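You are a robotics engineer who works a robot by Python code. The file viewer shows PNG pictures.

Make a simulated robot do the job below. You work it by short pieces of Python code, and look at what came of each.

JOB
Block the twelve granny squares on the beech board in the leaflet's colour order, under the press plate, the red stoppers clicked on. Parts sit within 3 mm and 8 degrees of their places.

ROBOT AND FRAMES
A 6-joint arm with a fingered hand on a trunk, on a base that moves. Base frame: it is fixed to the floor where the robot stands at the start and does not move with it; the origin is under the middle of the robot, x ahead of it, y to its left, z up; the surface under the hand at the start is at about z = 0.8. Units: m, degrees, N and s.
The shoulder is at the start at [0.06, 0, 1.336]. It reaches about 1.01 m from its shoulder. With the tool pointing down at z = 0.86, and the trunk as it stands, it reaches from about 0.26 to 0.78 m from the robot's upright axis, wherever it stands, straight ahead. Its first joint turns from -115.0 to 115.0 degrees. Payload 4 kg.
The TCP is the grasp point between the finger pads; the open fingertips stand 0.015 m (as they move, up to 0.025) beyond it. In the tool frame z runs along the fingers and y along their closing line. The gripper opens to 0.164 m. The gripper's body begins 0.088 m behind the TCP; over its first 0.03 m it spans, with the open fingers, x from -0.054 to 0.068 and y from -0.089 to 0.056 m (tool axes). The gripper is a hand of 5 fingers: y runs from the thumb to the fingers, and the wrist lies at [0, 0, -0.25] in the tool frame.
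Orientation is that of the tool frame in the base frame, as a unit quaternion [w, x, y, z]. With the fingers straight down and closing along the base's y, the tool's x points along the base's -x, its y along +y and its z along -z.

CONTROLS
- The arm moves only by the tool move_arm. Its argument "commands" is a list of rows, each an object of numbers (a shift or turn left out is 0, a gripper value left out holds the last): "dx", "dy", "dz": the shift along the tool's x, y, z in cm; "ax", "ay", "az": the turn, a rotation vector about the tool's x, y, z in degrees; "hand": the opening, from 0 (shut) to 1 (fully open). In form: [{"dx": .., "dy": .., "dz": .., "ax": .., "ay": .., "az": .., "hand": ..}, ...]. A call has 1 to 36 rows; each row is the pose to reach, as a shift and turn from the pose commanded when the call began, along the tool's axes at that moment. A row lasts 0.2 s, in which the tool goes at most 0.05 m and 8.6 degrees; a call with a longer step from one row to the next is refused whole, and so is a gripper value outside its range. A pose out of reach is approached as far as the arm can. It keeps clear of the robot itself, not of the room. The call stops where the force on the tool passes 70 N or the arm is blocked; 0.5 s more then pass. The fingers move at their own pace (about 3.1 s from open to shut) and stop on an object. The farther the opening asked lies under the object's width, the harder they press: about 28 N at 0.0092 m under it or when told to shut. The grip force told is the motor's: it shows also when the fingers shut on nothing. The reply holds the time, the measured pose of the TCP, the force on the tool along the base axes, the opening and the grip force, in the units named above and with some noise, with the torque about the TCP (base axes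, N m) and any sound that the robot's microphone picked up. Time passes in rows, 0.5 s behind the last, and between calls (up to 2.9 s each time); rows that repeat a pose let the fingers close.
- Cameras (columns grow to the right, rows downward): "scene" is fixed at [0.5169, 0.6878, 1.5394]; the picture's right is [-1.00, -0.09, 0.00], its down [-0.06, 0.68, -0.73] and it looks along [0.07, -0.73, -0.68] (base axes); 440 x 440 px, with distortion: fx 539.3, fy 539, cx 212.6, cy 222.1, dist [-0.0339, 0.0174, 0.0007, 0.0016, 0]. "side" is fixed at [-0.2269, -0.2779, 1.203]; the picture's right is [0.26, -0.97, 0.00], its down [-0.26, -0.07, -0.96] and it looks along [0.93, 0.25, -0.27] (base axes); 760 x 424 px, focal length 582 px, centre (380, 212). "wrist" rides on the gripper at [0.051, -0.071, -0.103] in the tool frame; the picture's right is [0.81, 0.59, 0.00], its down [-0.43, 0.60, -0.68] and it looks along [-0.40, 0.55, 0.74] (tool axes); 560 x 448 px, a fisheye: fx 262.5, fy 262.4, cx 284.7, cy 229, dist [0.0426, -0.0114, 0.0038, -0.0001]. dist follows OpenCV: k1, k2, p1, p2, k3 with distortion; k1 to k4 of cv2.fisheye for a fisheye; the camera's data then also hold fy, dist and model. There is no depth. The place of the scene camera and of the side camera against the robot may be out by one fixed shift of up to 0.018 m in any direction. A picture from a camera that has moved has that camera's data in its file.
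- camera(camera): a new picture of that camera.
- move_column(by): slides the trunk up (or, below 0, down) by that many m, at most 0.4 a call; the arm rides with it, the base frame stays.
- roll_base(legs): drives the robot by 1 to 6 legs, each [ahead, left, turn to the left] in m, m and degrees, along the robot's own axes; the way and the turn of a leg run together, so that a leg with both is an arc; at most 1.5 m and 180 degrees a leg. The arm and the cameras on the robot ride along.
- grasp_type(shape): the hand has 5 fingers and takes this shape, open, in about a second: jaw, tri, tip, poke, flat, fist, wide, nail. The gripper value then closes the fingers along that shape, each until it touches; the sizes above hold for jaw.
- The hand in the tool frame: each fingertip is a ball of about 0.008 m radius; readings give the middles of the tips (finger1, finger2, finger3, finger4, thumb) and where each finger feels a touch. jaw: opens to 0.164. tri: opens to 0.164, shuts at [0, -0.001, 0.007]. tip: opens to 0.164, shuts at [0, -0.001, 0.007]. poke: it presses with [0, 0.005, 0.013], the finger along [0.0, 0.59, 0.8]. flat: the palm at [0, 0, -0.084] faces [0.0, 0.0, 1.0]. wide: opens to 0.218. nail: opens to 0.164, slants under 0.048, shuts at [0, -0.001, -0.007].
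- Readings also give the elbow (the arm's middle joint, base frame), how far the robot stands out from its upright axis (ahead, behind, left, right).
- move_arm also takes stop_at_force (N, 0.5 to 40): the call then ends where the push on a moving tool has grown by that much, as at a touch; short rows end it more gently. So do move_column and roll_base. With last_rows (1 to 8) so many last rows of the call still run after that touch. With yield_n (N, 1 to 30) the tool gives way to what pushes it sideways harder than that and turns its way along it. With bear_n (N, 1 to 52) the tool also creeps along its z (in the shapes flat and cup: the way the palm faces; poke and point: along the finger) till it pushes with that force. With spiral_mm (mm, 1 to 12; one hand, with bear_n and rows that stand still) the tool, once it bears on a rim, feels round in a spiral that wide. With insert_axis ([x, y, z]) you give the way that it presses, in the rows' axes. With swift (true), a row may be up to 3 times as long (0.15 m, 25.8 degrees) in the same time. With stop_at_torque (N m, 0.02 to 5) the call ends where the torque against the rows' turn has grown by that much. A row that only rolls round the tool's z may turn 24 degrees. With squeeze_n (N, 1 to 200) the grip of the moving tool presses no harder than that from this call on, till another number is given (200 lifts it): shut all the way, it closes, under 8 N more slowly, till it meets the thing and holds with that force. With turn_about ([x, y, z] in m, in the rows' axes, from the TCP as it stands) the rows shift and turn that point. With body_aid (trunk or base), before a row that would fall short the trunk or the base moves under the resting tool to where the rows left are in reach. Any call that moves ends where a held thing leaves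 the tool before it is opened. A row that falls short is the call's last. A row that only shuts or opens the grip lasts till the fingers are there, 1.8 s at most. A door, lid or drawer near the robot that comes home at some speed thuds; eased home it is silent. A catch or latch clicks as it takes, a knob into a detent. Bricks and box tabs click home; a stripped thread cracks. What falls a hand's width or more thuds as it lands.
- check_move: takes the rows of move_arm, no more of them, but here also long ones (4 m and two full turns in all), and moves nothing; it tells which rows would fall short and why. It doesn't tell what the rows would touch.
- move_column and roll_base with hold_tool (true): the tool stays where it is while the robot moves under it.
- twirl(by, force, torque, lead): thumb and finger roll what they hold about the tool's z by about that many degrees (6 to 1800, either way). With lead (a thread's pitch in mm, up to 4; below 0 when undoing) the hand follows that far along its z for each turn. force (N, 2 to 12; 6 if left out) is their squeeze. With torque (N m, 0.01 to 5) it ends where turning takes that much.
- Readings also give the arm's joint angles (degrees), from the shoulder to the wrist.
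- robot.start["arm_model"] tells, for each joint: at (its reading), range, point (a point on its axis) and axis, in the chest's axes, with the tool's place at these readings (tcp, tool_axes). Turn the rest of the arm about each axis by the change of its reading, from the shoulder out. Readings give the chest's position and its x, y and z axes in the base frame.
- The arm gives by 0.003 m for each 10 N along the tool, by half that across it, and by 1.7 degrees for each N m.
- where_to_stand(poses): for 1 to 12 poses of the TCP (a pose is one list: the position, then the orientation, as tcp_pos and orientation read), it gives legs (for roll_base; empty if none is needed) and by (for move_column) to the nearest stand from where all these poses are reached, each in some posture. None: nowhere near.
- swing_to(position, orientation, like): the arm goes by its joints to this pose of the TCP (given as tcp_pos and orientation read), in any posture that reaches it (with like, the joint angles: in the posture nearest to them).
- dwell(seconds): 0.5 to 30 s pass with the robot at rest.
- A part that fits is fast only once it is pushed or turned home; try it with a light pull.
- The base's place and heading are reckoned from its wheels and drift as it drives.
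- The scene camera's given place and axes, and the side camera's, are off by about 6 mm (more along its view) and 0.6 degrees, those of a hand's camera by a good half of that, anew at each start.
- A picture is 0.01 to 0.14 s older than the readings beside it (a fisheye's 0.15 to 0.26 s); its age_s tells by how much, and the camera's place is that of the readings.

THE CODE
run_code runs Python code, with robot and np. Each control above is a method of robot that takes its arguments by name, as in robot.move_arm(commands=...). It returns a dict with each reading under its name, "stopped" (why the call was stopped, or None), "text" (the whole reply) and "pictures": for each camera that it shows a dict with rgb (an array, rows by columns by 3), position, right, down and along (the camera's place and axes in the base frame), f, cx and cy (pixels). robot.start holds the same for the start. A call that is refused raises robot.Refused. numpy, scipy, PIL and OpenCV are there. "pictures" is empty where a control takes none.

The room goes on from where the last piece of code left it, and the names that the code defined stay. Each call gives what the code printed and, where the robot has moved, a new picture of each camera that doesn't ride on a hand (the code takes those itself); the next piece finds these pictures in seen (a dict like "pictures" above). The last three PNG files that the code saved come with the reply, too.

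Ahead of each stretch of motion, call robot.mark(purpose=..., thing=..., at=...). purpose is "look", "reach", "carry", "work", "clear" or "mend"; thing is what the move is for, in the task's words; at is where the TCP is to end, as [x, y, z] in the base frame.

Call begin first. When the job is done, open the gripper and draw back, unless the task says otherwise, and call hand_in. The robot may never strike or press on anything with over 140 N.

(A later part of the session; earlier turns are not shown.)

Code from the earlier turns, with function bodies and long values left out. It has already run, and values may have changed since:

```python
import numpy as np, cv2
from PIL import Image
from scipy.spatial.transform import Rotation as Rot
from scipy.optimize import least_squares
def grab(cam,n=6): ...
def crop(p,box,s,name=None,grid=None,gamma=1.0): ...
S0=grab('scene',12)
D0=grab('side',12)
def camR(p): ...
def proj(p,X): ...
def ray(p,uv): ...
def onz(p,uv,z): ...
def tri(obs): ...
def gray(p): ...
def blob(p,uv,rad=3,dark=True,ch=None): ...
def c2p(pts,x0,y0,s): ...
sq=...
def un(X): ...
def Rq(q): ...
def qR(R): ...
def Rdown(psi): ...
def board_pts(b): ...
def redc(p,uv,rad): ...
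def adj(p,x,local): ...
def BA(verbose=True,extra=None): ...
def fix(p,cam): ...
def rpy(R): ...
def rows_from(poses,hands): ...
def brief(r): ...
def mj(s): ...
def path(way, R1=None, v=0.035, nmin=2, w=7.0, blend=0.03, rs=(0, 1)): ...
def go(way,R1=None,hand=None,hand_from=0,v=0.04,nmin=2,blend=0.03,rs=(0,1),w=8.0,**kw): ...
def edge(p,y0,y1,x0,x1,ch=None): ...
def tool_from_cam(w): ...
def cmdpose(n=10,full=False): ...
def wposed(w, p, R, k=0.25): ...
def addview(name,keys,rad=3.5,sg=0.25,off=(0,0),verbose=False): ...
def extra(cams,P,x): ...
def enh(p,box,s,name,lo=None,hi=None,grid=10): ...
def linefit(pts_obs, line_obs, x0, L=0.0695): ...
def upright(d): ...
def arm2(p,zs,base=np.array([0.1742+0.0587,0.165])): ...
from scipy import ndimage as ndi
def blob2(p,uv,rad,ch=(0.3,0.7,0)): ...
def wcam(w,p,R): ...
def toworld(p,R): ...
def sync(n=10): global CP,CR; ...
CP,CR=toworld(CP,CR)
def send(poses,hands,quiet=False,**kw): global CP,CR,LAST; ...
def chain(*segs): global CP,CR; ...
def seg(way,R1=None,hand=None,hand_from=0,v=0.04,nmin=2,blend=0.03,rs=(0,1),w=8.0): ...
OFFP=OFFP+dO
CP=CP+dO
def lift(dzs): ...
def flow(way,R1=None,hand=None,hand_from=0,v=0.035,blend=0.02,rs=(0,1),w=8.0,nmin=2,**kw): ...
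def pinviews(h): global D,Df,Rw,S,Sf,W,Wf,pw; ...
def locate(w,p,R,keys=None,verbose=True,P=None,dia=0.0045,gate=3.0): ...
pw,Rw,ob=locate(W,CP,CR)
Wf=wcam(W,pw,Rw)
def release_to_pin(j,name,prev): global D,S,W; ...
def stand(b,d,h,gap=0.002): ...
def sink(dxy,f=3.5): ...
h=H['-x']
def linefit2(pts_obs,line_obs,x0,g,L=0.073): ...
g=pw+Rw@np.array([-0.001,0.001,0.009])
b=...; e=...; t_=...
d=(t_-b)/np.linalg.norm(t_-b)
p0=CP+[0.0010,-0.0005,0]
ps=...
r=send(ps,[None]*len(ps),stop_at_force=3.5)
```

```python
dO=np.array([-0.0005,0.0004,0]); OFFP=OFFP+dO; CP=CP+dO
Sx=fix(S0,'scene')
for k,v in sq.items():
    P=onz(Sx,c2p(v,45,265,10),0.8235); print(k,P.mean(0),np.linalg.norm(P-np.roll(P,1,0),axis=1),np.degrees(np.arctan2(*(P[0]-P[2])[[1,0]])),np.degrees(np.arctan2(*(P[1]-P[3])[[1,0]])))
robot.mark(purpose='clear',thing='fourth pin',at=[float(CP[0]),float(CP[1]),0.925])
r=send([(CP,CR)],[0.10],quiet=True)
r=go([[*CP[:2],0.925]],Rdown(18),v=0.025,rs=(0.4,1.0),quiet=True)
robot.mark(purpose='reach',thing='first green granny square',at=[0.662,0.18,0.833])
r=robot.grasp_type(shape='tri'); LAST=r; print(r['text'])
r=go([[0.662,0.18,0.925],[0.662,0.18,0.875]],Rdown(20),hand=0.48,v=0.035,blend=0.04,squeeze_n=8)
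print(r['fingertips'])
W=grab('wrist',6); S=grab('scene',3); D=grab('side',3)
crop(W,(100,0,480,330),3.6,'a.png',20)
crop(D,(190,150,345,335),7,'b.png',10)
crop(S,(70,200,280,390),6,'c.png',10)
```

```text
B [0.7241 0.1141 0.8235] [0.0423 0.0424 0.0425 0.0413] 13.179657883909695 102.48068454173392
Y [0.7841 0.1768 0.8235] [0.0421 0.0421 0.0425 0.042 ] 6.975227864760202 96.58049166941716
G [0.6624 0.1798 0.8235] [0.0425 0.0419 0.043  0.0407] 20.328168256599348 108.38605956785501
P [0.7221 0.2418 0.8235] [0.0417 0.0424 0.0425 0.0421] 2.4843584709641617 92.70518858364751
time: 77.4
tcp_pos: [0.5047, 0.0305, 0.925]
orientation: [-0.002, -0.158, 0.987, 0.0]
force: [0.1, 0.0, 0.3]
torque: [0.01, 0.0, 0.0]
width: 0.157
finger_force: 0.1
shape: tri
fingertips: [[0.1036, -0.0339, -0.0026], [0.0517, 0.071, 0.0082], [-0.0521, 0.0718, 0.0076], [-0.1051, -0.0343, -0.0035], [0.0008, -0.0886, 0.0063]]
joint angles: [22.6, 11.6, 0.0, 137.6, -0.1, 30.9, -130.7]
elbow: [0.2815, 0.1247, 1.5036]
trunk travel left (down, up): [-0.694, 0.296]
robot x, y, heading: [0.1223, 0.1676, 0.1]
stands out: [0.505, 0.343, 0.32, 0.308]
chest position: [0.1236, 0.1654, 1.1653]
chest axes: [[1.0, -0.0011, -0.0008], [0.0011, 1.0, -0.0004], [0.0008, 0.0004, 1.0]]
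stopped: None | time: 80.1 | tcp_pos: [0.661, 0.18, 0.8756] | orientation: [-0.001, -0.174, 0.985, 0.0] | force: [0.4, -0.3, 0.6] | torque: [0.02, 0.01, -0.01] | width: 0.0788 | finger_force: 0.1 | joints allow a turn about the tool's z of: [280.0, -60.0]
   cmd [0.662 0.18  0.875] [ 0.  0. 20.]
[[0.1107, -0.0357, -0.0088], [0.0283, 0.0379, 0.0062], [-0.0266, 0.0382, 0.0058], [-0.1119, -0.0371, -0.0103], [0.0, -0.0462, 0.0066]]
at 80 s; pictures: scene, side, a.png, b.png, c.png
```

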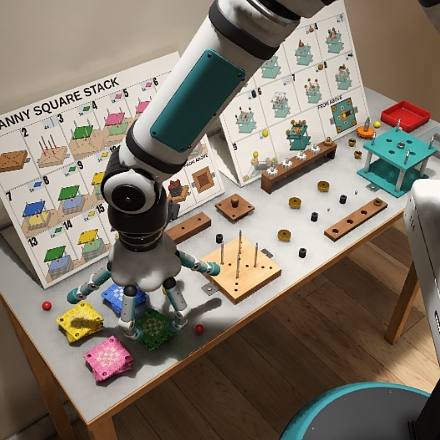

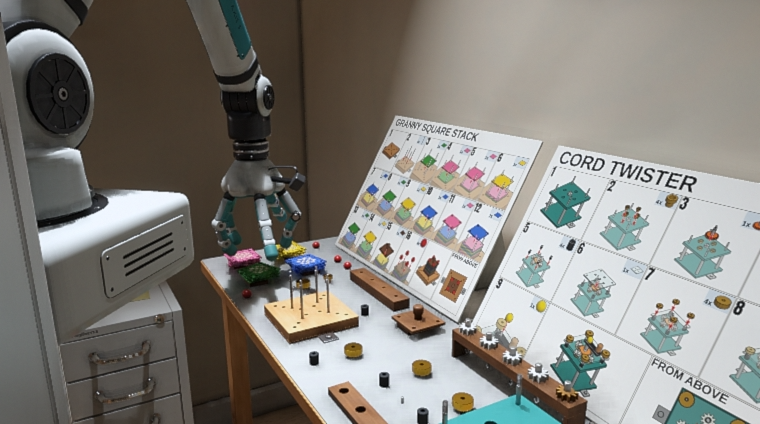

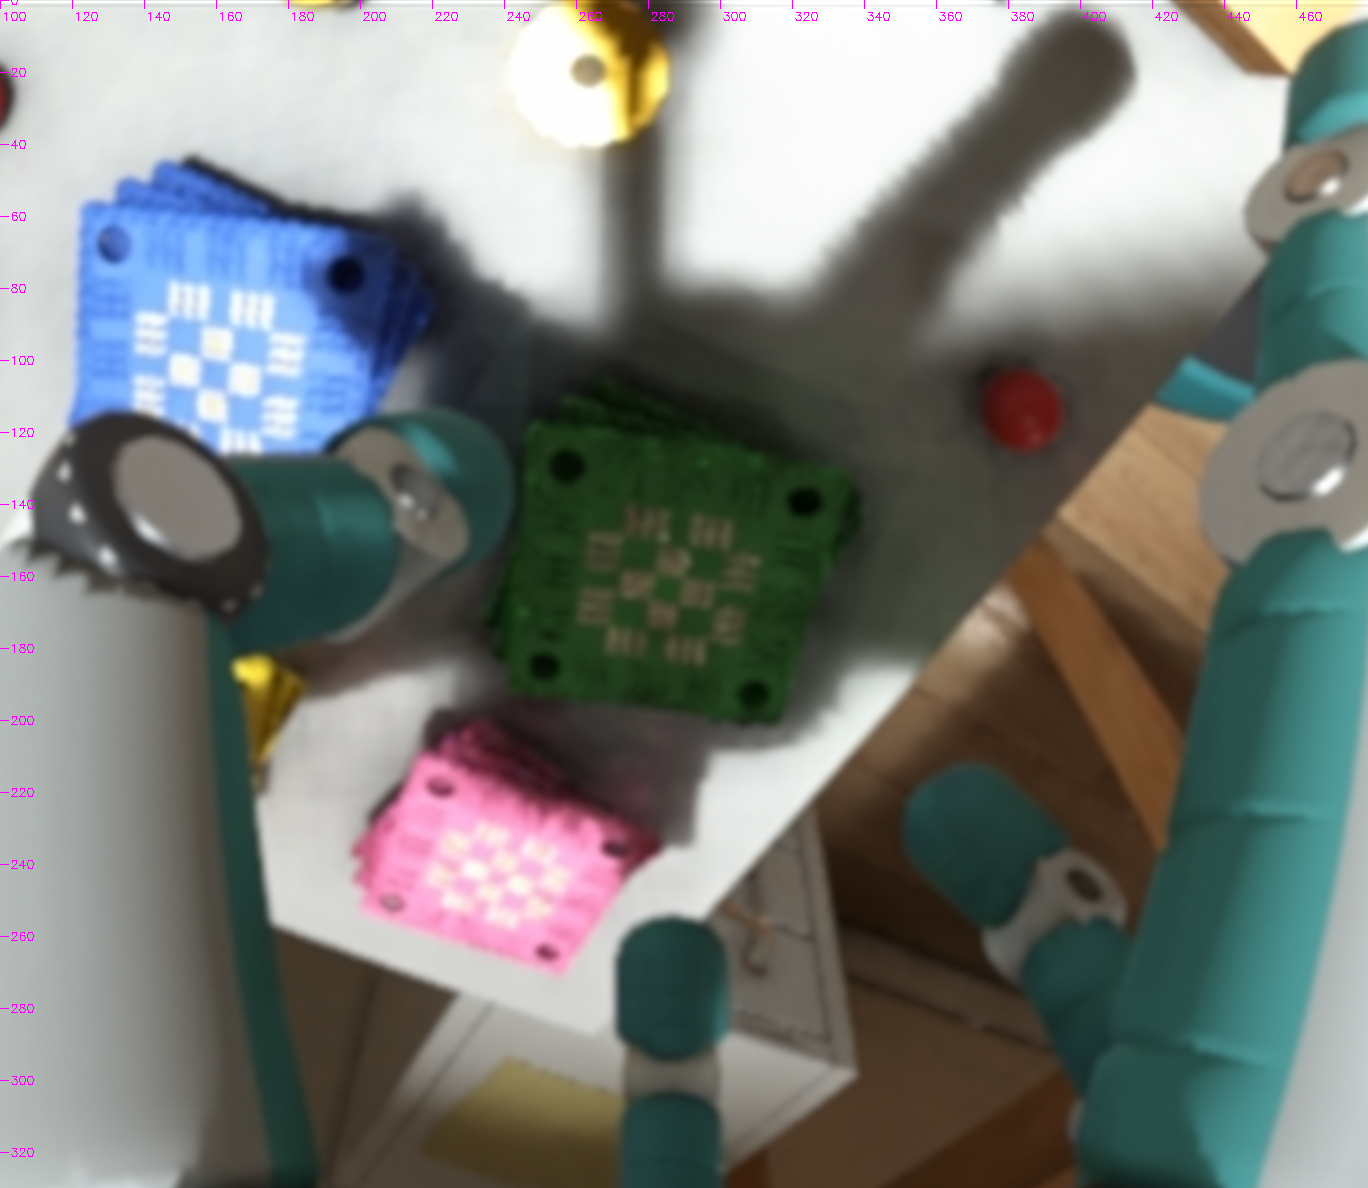

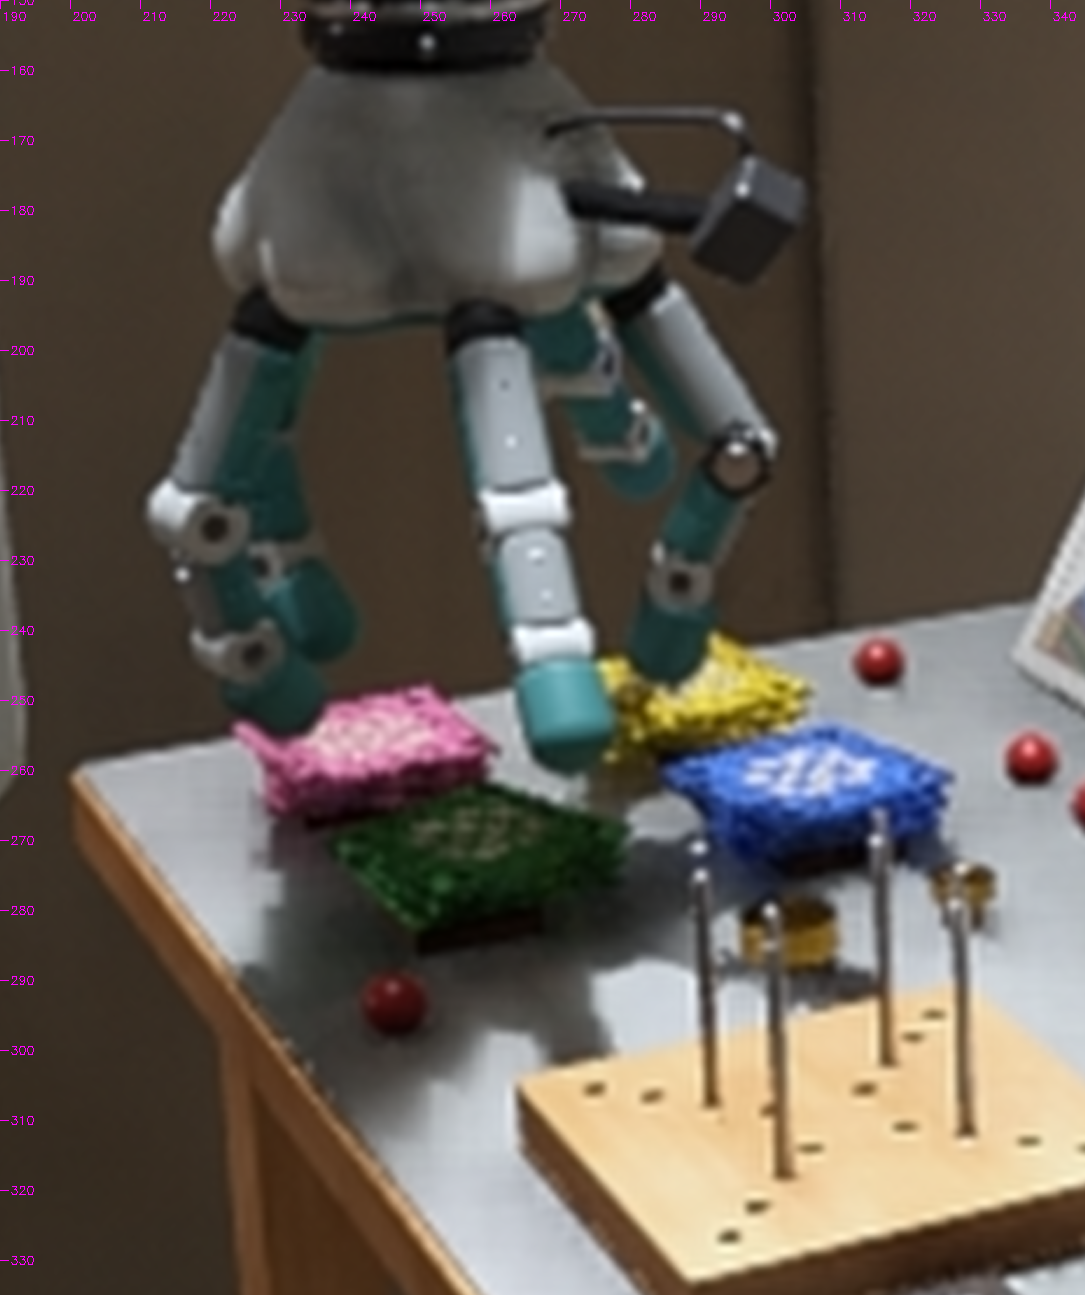

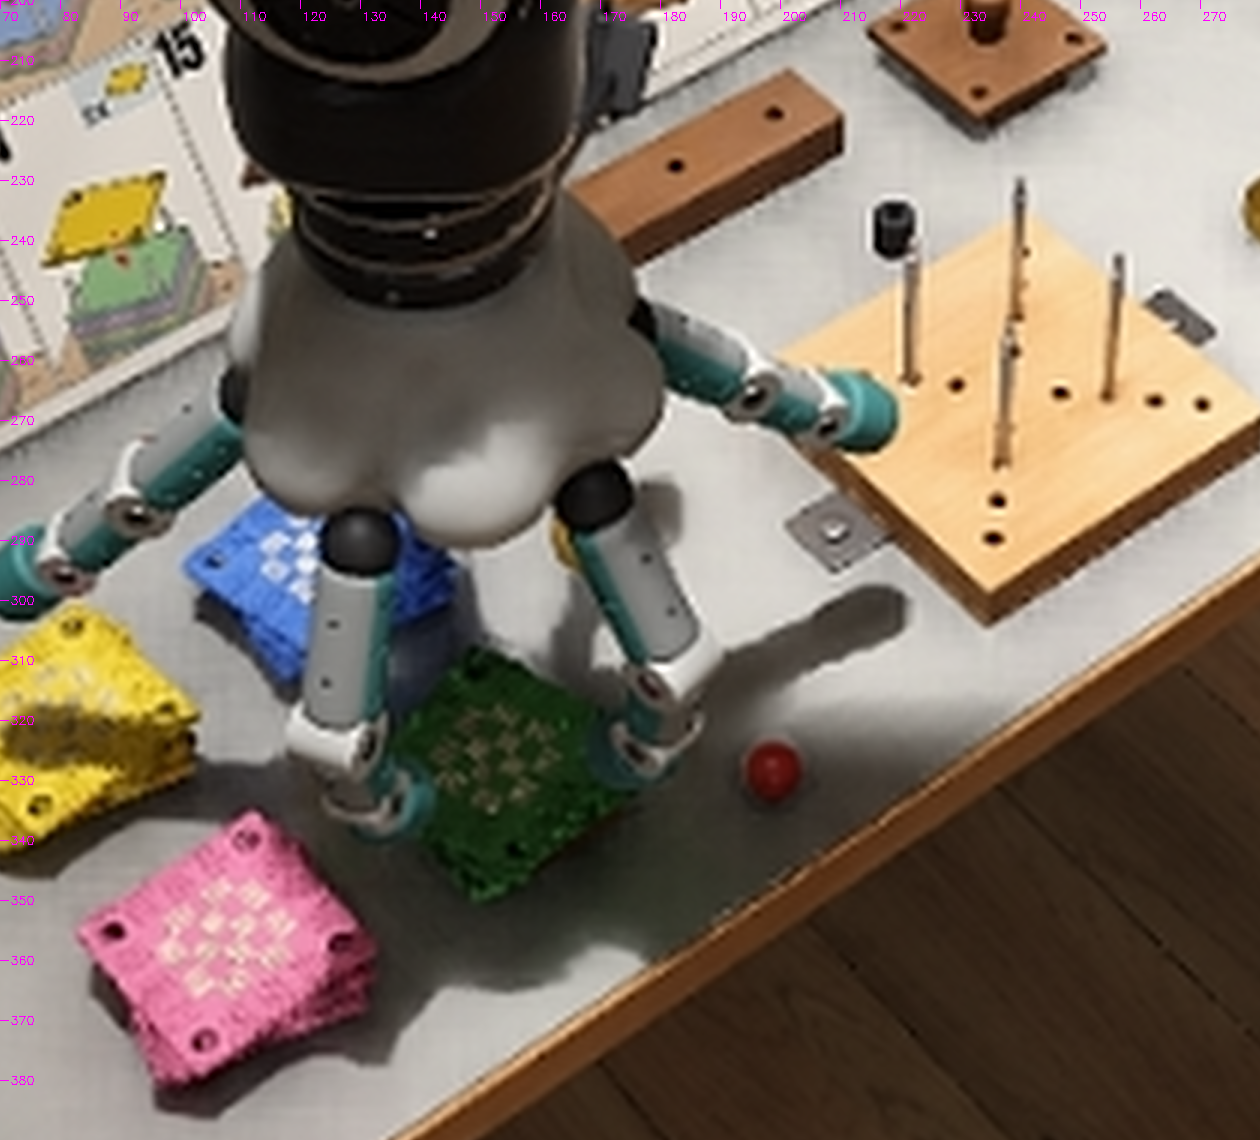

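```python
Wf=wcam(W,CP,CR); Sf=fix(S,'scene'); Df=fix(D,'side')
gw=[(543,666),(753,693),(805,501),(566,466)]
for u,s in zip(gw,sq['G']):
    b_,a,q=blob2(W,c2p(u,100,0,3.6),4.5); print(b_,a,q,tri([(Wf,b_),(Sx,c2p(s,45,265,10))]))
def rect(p,c,z,half=0.05,s=8000,yaw=0,gain=None,gamma=0.6):
    n=int(2*half*s); a=(np.arange(n)+0.5)/s-half; X,Y=np.meshgrid(a,-a); t=np.radians(yaw)
    P=np.c_[c[0]+np.cos(t)*X.ravel()-np.sin(t)*Y.ravel(),c[1]+np.sin(t)*X.ravel()+np.cos(t)*Y.ravel(),np.full(X.size,z)]
    uv=proj(p,P).astype(np.float32); o=cv2.remap(p['rgb'].astype(np.float32),uv[:,0].reshape(n,n),uv[:,1].reshape(n,n),cv2.INTER_CUBIC)
    if gain is None: return o
    return (255*np.clip(o*gain/255,0,1)**gamma).astype(np.uint8).copy()
def gridon(o,half,s,step=0.01):
    n=o.shape[0]
    for t in np.arange(-np.floor(half/step)*step,half,step):
        i=int((t+half)*s)
        for t2 in np.arange(-np.floor(half/step)*step,half,step):
            cv2.circle(o,(i,int((t2+half)*s)),1,(255,0,255),-1)
    return o
o=gridon(rect(Wf,(0.6624,0.1798),0.8235,0.05,11000,19.5+45,gain=2.5),0.05,11000); Image.fromarray(o).save('a.png')
o=gridon(rect(Wf,(0.7241,0.1141),0.8235,0.05,11000,12.8+45,gain=1,gamma=1),0.05,11000); Image.fromarray(o).save('b.png')
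enh(D0,(215,240,290,292),18,'c.png',0,230,5);
```

```text
[251.1242 184.9332] 1.2258032276091324 0.06781001662474745 (array([0.6907, 0.189 , 0.8223]), [array([ 0.08, -0.03]), array([-0.03, -0.01])])
[309.2953 192.8137] 1.1135206021156954 0.0771516780914164 (array([0.6529, 0.2073, 0.8219]), [array([-0.1 ,  0.04]), array([0.05, 0.  ])])
[323.3612 139.4905] 1.836325130156062 0.03183520391947439 (array([0.6349, 0.1687, 0.8228]), [array([-0.09,  0.04]), array([ 0.04, -0.  ])])
[257.4892 129.4824] 1.2610345413186221 0.028854994597943426 (array([0.6722, 0.151 , 0.8227]), [array([ 0.62, -0.23]), array([-0.24, -0.05])])
at 80 s; pictures: a.png, b.png, c.png
```

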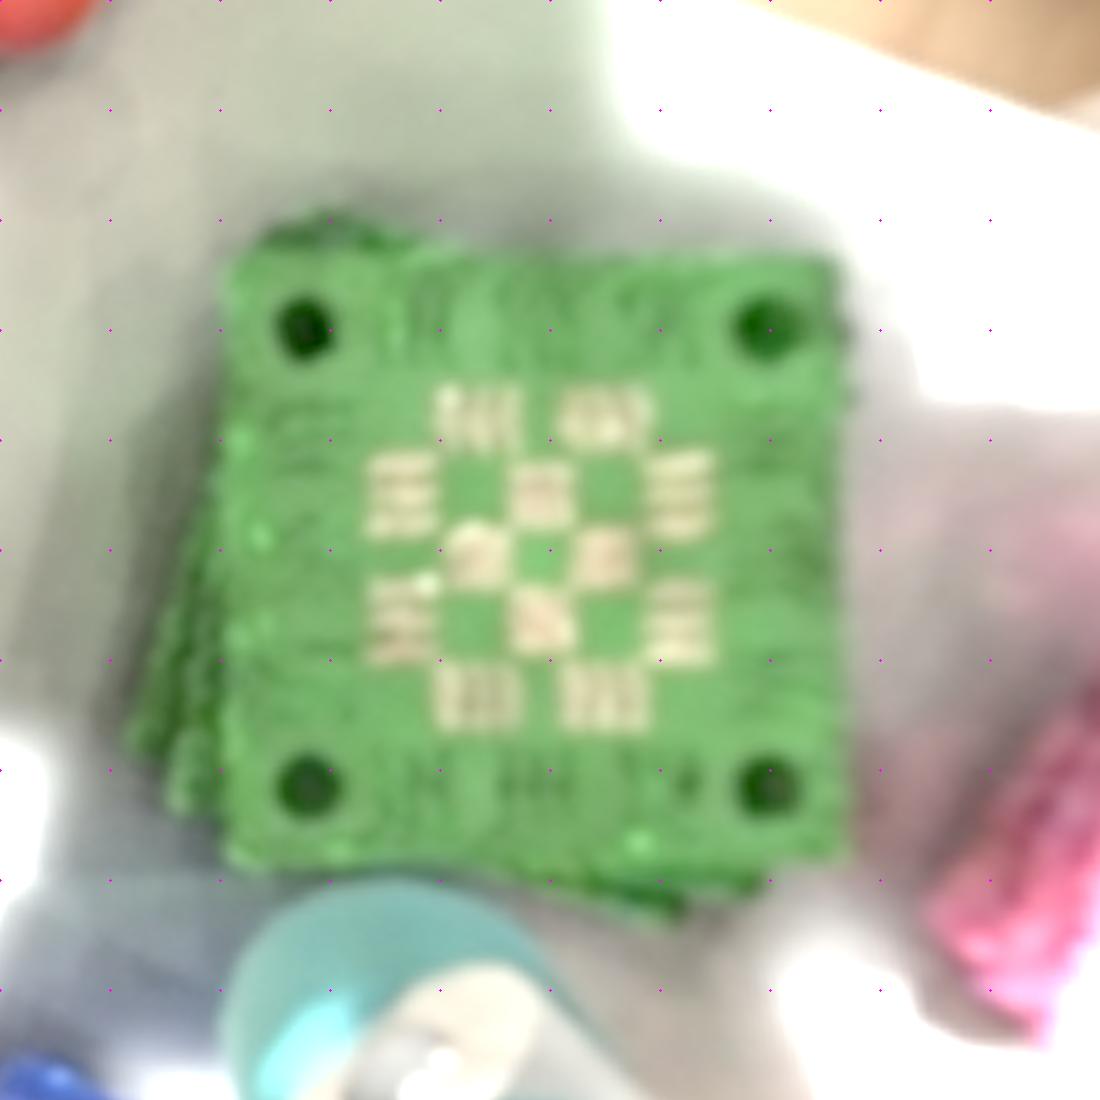

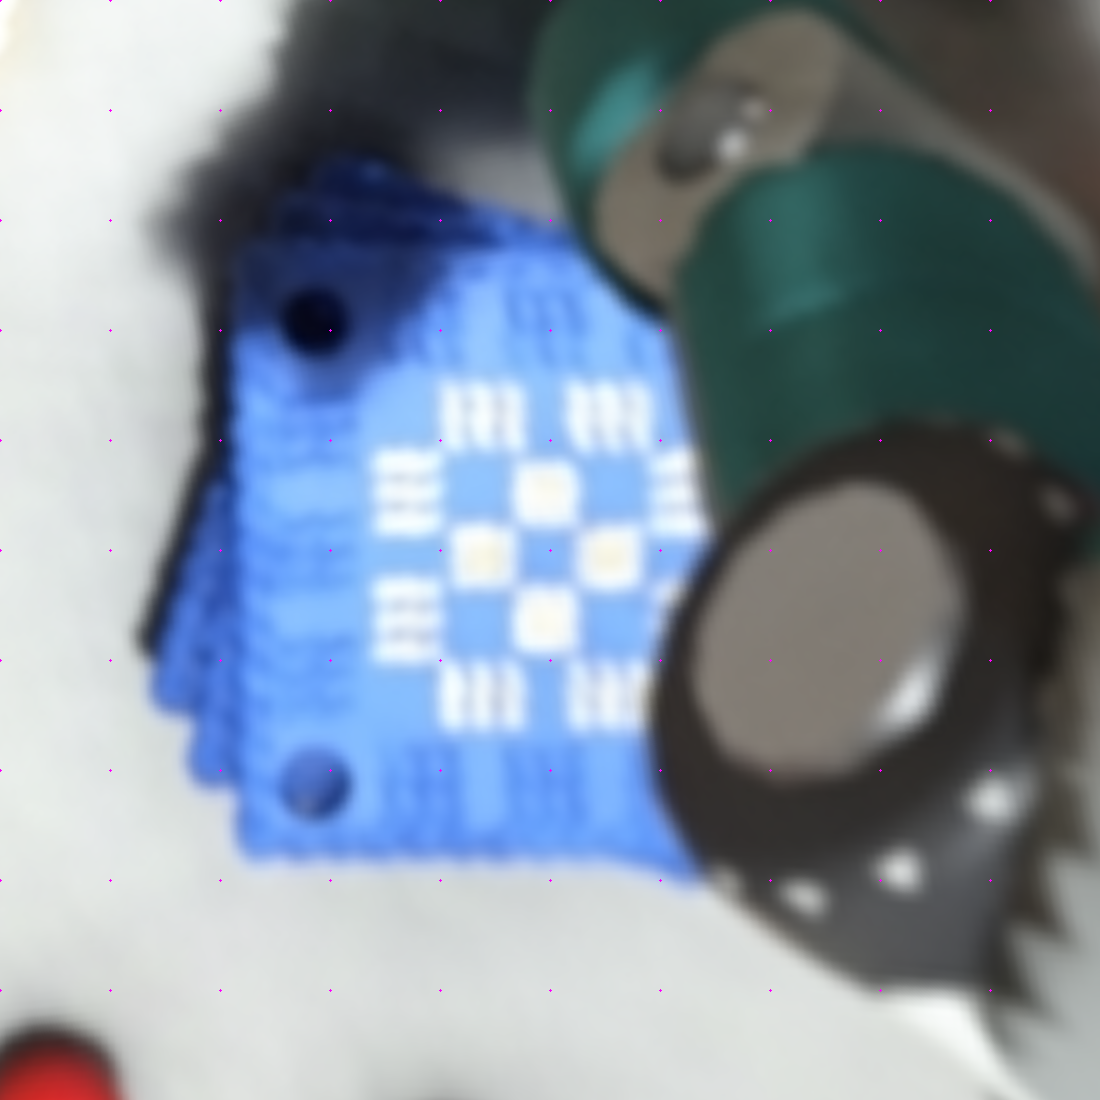

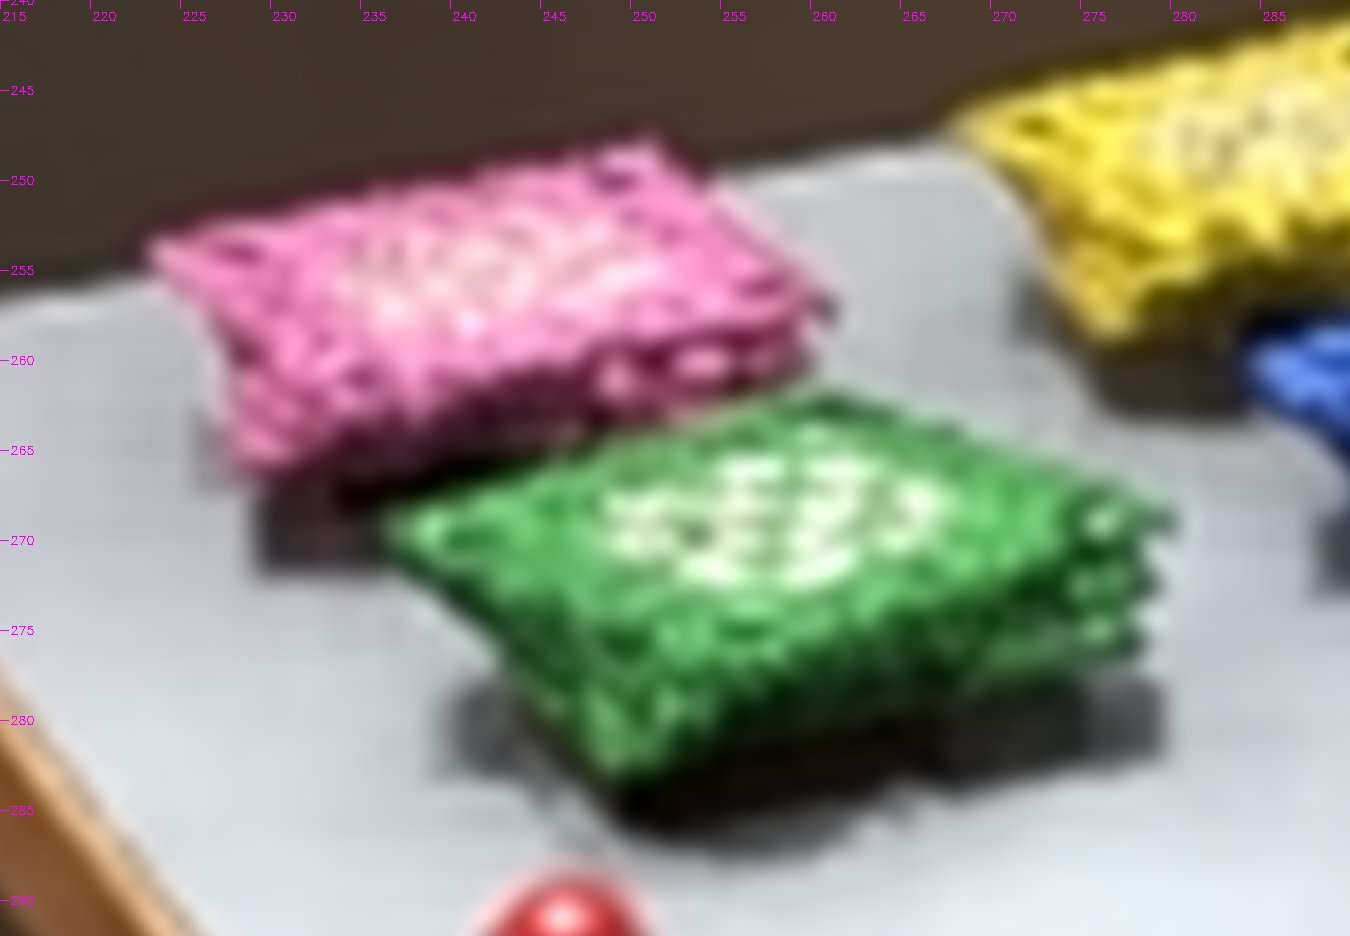

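```python
_g=np.arange(-0.03,0.03,0.0001)+0.00005; _X,_Y=np.meshgrid(_g,_g); _T=np.zeros_like(_X)
for k in range(4):
    c_,s_=np.cos(k*np.pi/2),np.sin(k*np.pi/2); x_=c_*_X+s_*_Y; y_=-s_*_X+c_*_Y
    _T+=((abs(x_-0.0058)<0.003)&(abs(y_)<0.003))*1.0+((abs(x_-0.0127)<0.0031)&(abs(abs(y_)-0.0058)<0.0039))*0.85
def templ(blur,step):
    a=np.arange(-0.0185,0.01851,step); X,Y=np.meshgrid(a,a); m=np.hypot(X,Y)<0.0215; X=X[m];Y=Y[m]
    T=ndi.map_coordinates(ndi.gaussian_filter(_T,blur/0.0001),[(Y-_g[0])/0.0001,(X-_g[0])/0.0001],order=1); return np.c_[X,Y,np.zeros_like(X)],T
def feat(p):
    im=p['rgb']+2.0; return ndi.spline_filter(im.min(2)/im.max(2),3)
def sqR(yaw,tx=0,ty=0): return Rot.from_euler('xy',[tx,ty],degrees=True).as_matrix()@Rot.from_euler('z',yaw+45,degrees=True).as_matrix()
def sq_holes(x):
    R=sqR(x[3],x[4],x[5]); return np.array([x[:3]+R@np.array([a,b,0]) for a,b in [(.021,-.021),(.021,.021),(-.021,.021),(-.021,-.021)]])
def fit_square(cams,x0,sig=(0.01,0.01,0.0003,10,0.1,0.1),search=0.004,dy=(-9,9),verbose=True):
    # x: centre of the top face, yaw of the diagonal, tilts
    x0=np.array(x0,float); F=[feat(c) for c in cams]
    def samp(c,f,P,x):
        uv=proj(c,P@sqR(x[3],x[4],x[5]).T+x[:3]); return ndi.map_coordinates(f,[uv[:,1],uv[:,0]],order=3,prefilter=False,mode='nearest')
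    def ncc(v,T): return np.corrcoef(v,T)[0,1]
    x=x0.copy()
    if search:
        P,T=templ(0.001,0.0015); best=-2
        for dx in np.arange(-search,search+1e-6,0.001):
            for dy_ in np.arange(-search,search+1e-6,0.001):
                for a in np.arange(dy[0],dy[1]+.1,3):
                    xx=x0+[dx,dy_,0,a,0,0]; sc=ncc(samp(cams[0],F[0],P,xx),T)
                    if sc>best: best=sc; x=xx
    TT=[templ(0.0007 if c.get('model')=='fisheye' else 0.0011,0.0007 if c.get('model')=='fisheye' else 0.0013) for c in cams]
    def f(x):
        res=[]
        for c,f_,(P,T) in zip(cams,F,TT):
            v=samp(c,f_,P,x); B=np.c_[np.ones(len(T)),P[:,:2]*50,T,T[:,None]*P[:,:2]*50]; co=np.linalg.lstsq(B,v,rcond=None)[0]
            res.append((v-B@co)/max(abs(co[3]),0.05)/(0.25 if c.get('model')=='fisheye' else 0.35))
        return np.concatenate(res+[(x-x0)/np.array(sig)])
    s=least_squares(f,x,x_scale=[.001,.001,.001,2,2,2],diff_step=None,loss='soft_l1'); x=s.x
    sc=[round(float(ncc(samp(c,f_,P,x),T)),2) for c,f_,(P,T) in zip(cams,F,TT)]
    if verbose: print('square',x[:3],'yaw %.1f tilt %.1f %.1f'%tuple(x[3:]),'ncc',sc)
    return x,sc
ZT=0.8232
xg,_=fit_square([Wf],[0.6624,0.1798,ZT,19.5,0,0])
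PILE={}
for k,x0 in dict(G=[0.6624,0.1798,ZT,19.5],B=[0.7241,0.1141,ZT,12.8],Y=[0.7841,0.1768,ZT,6.8],P=[0.7221,0.2418,ZT,2.6]).items():
    PILE[k]=fit_square([Sx],x0+[0,0],search=0)[0]
fit_square([Wf,Sx],[0.6624,0.1798,ZT,19.5,0,0],sig=(0.01,0.01,0.003,10,0.1,0.1),search=0)
fit_square([Wf],[0.6624,0.1798,ZT,19.5,0,0],sig=(0.01,0.01,0.005,10,5,5),search=0)
fit_square([Wf,Sx],[0.7221,0.2418,ZT,2.6,0,0],sig=(0.01,0.01,0.003,10,0.1,0.1),search=0)
fit_square([fix(D0,'side'),Sx],[0.6624,0.1798,ZT,19.5,0,0],sig=(0.01,0.01,0.003,10,0.1,0.1),search=0)
fit_square([fix(D0,'side'),Sx],[0.7241,0.1141,ZT,12.8,0,0],sig=(0.01,0.01,0.003,10,0.1,0.1),search=0);
```

```text
square [0.6628 0.179  0.8232] yaw 19.3 tilt -0.0 -0.0 ncc [0.96]
square [0.6625 0.1797 0.8232] yaw 19.6 tilt 0.0 -0.0 ncc [0.95]
square [0.7243 0.114  0.8232] yaw 12.8 tilt 0.0 -0.0 ncc [0.96]
square [0.7842 0.1767 0.8232] yaw 7.4 tilt 0.0 -0.0 ncc [0.9]
square [0.7222 0.2418 0.8232] yaw 2.6 tilt 0.0 0.0 ncc [0.95]
square [0.6628 0.1792 0.8226] yaw 19.3 tilt 0.0 -0.0 ncc [0.96, 0.94]
square [0.6627 0.1788 0.8234] yaw 19.1 tilt -0.6 -0.4 ncc [0.96]
square [0.7229 0.2413 0.8226] yaw 2.2 tilt -0.4 0.0 ncc [0.9, 0.92]
square [0.6625 0.1795 0.8228] yaw 19.7 tilt 0.1 -0.1 ncc [0.76, 0.95]
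square [0.7243 0.1138 0.8228] yaw 13.1 tilt -0.0 -0.0 ncc [0.77, 0.95]
at 80 s; pictures: none, as the robot has not moved
```

```python
ZT=0.8227
def grasp_pose(x,s=0.0065,h=0.0003):
    psi=x[3]; t=np.radians(psi); return np.array([x[0]+s*np.sin(t),x[1]-s*np.cos(t),x[2]+h+0.0064]),Rdown(psi)
xg=np.array([0.6626,0.1794,ZT,19.4,0,0])
pg,Rg=grasp_pose(xg)
r=go([pg+[0,0,0.02],pg],Rg,hand=0.45,v=0.015,blend=0.01)
print(r['fingertips'])
def look(n=4):
    global W,S,D,Wf,Sf,Df
    W=grab('wrist',n); S=grab('scene',2); D=grab('side',2); Sf=fix(S,'scene'); Df=fix(D,'side'); Wf=wcam(W,CP,CR)
look()
x,_=fit_square([Wf],xg); print('in tool',CR.T@(x[:3]-CP))
crop(W,(150,90,430,330),4.5,'a.png',20,0.7)
crop(D,(205,225,315,305),11,'b.png',10,0.7)
crop(S,(110,280,200,370),11,'c.png',10,0.7);
```

```text
stopped: None | time: 81.6 | tcp_pos: [0.6642, 0.1724, 0.8292] | orientation: [0.002, -0.17, 0.985, 0.0] | force: [-0.2, -1.0, 0.8] | torque: [0.03, 0.02, -0.01] | width: 0.0742 | finger_force: 0.1 | joints allow a turn about the tool's z of: [280.0, -60.0]
   cmd [0.6648 0.1733 0.8294] [ 0.   0.  19.4]
[[0.1091, -0.0348, -0.0069], [0.0264, 0.0357, 0.0055], [-0.025, 0.0362, 0.0061], [-0.1108, -0.0361, -0.0085], [0.0004, -0.0434, 0.0059]]
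square [0.6626 0.1786 0.8234] yaw 19.4 tilt 0.0 0.0 ncc [0.95]
in tool [0.0003 0.0058 0.006 ]
at 82 s; pictures: scene, side, a.png, b.png, c.png
```

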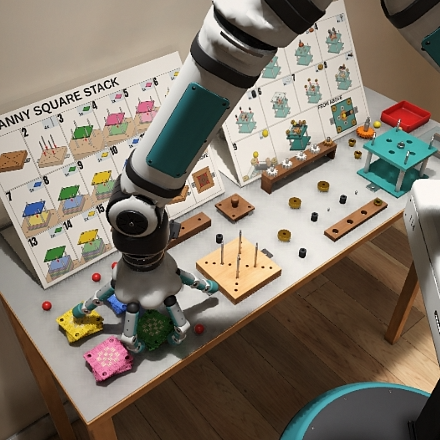

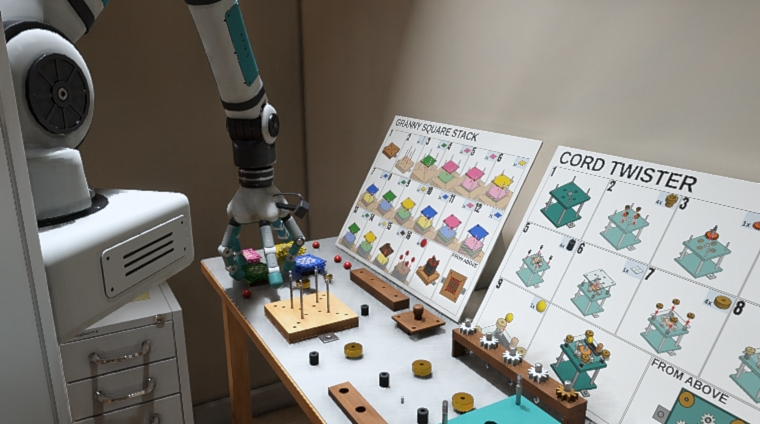

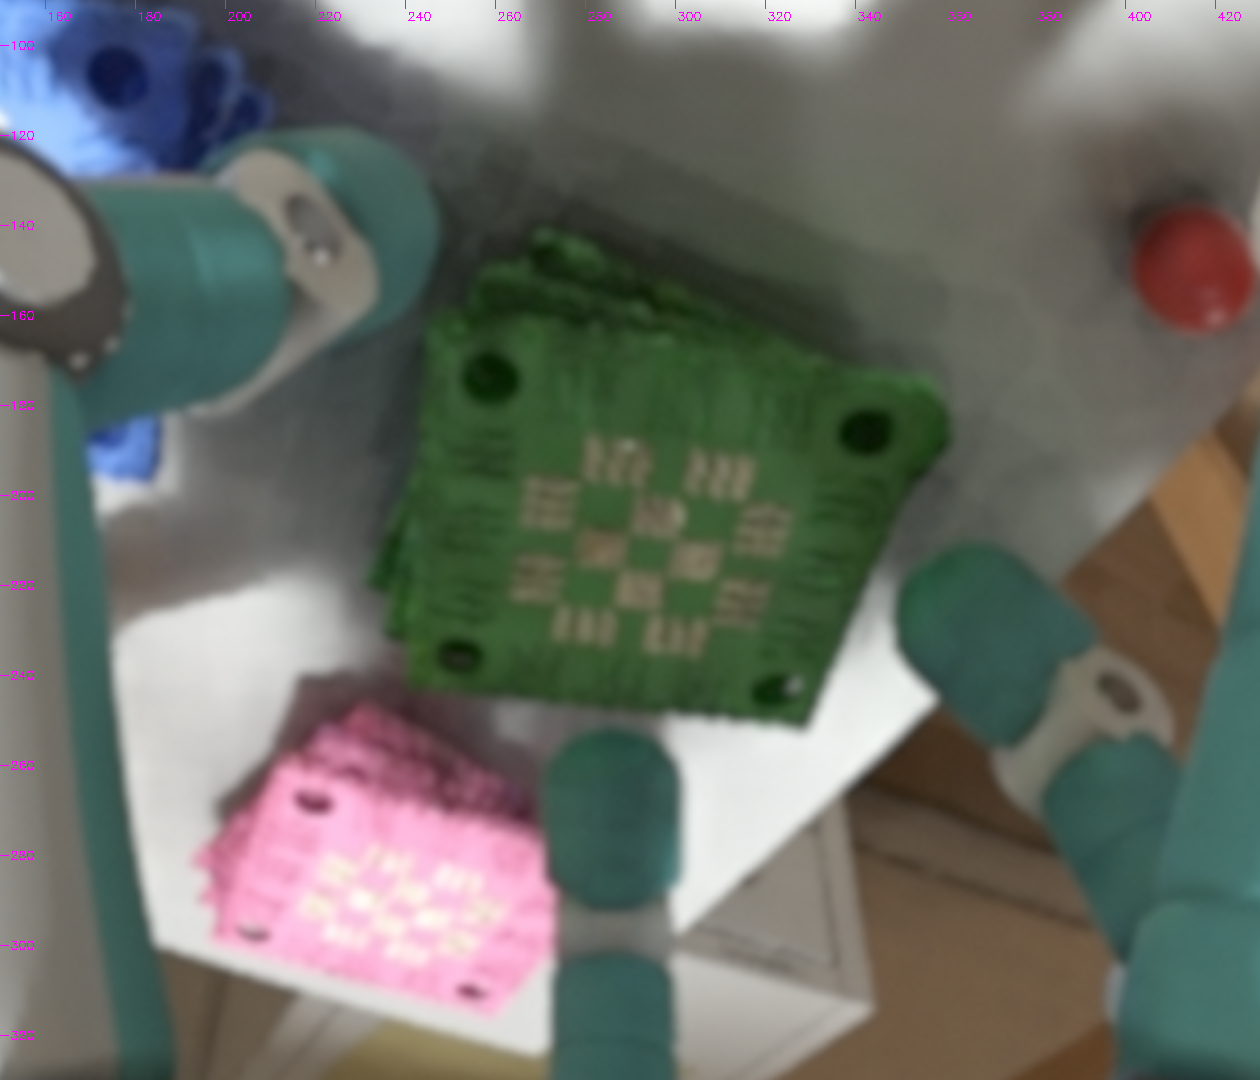

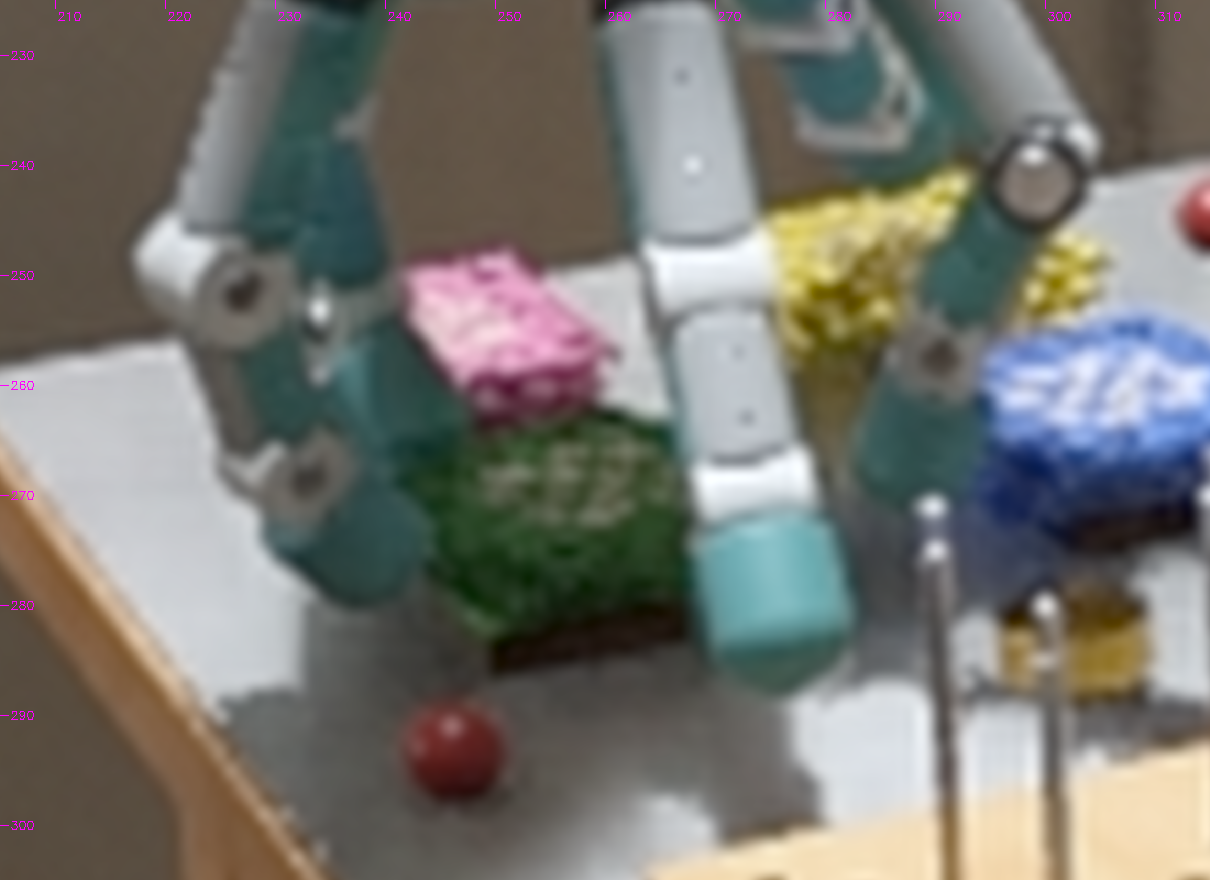

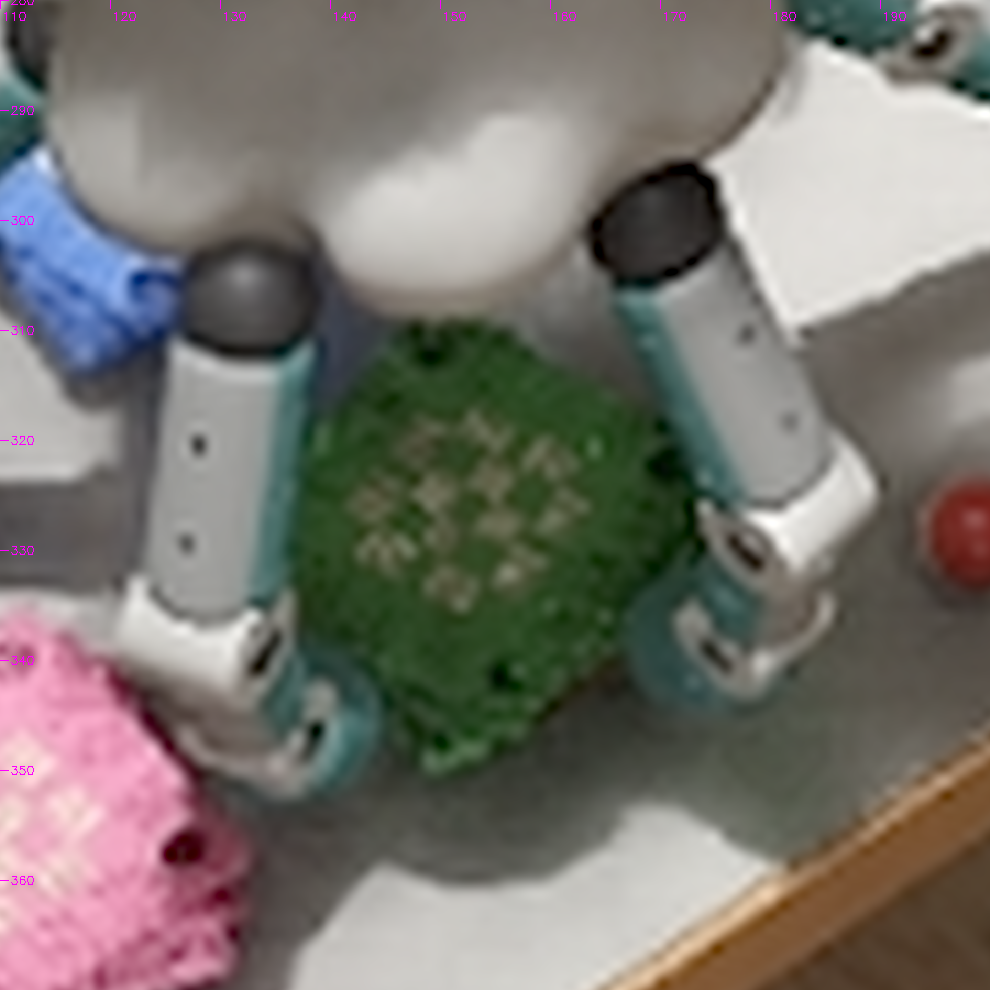

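```python
r=send([(CP,CR)],[0.0],squeeze_n=6); print(r['fingertips'])
look()
x,_=fit_square([Wf,Sf],xg,sig=(0.01,0.01,0.003,10,5,5)); print('in tool',CR.T@(x[:3]-CP))
crop(W,(150,90,430,330),4.5,'a.png',20,0.7)
crop(D,(205,225,315,305),11,'b.png',10,0.7);
```

```text
stopped: None | time: 82.7 | tcp_pos: [0.6641, 0.1723, 0.8293] | orientation: [0.001, -0.17, 0.985, 0.0] | force: [-0.6, -0.3, -0.1] | mean force: [-0.07, -0.08, 0.25] | torque: [-0.03, 0.02, -0.03] | width: 0.0638 | finger_force: 5.9 | touch: [None, [0.0185, 0.0271, 0.0079], [-0.0192, 0.028, 0.007], None, [0.0001, -0.0328, 0.0066]] | joints allow a turn about the tool's z of: [280.0, -60.0]
   cmd [0.6648 0.1733 0.8294] [ 0.   0.  19.4]
[[0.1065, -0.0339, -0.0049], [0.023, 0.0323, 0.0061], [-0.0243, 0.0323, 0.0062], [-0.1094, -0.0348, -0.0073], [0.0, -0.0382, 0.0062]]
square [0.663  0.1798 0.823 ] yaw 19.3 tilt 0.6 0.3 ncc [0.94, 0.9]
in tool [-0.0005  0.0068  0.0064]
at 83 s; pictures: scene, side, a.png, b.png
```

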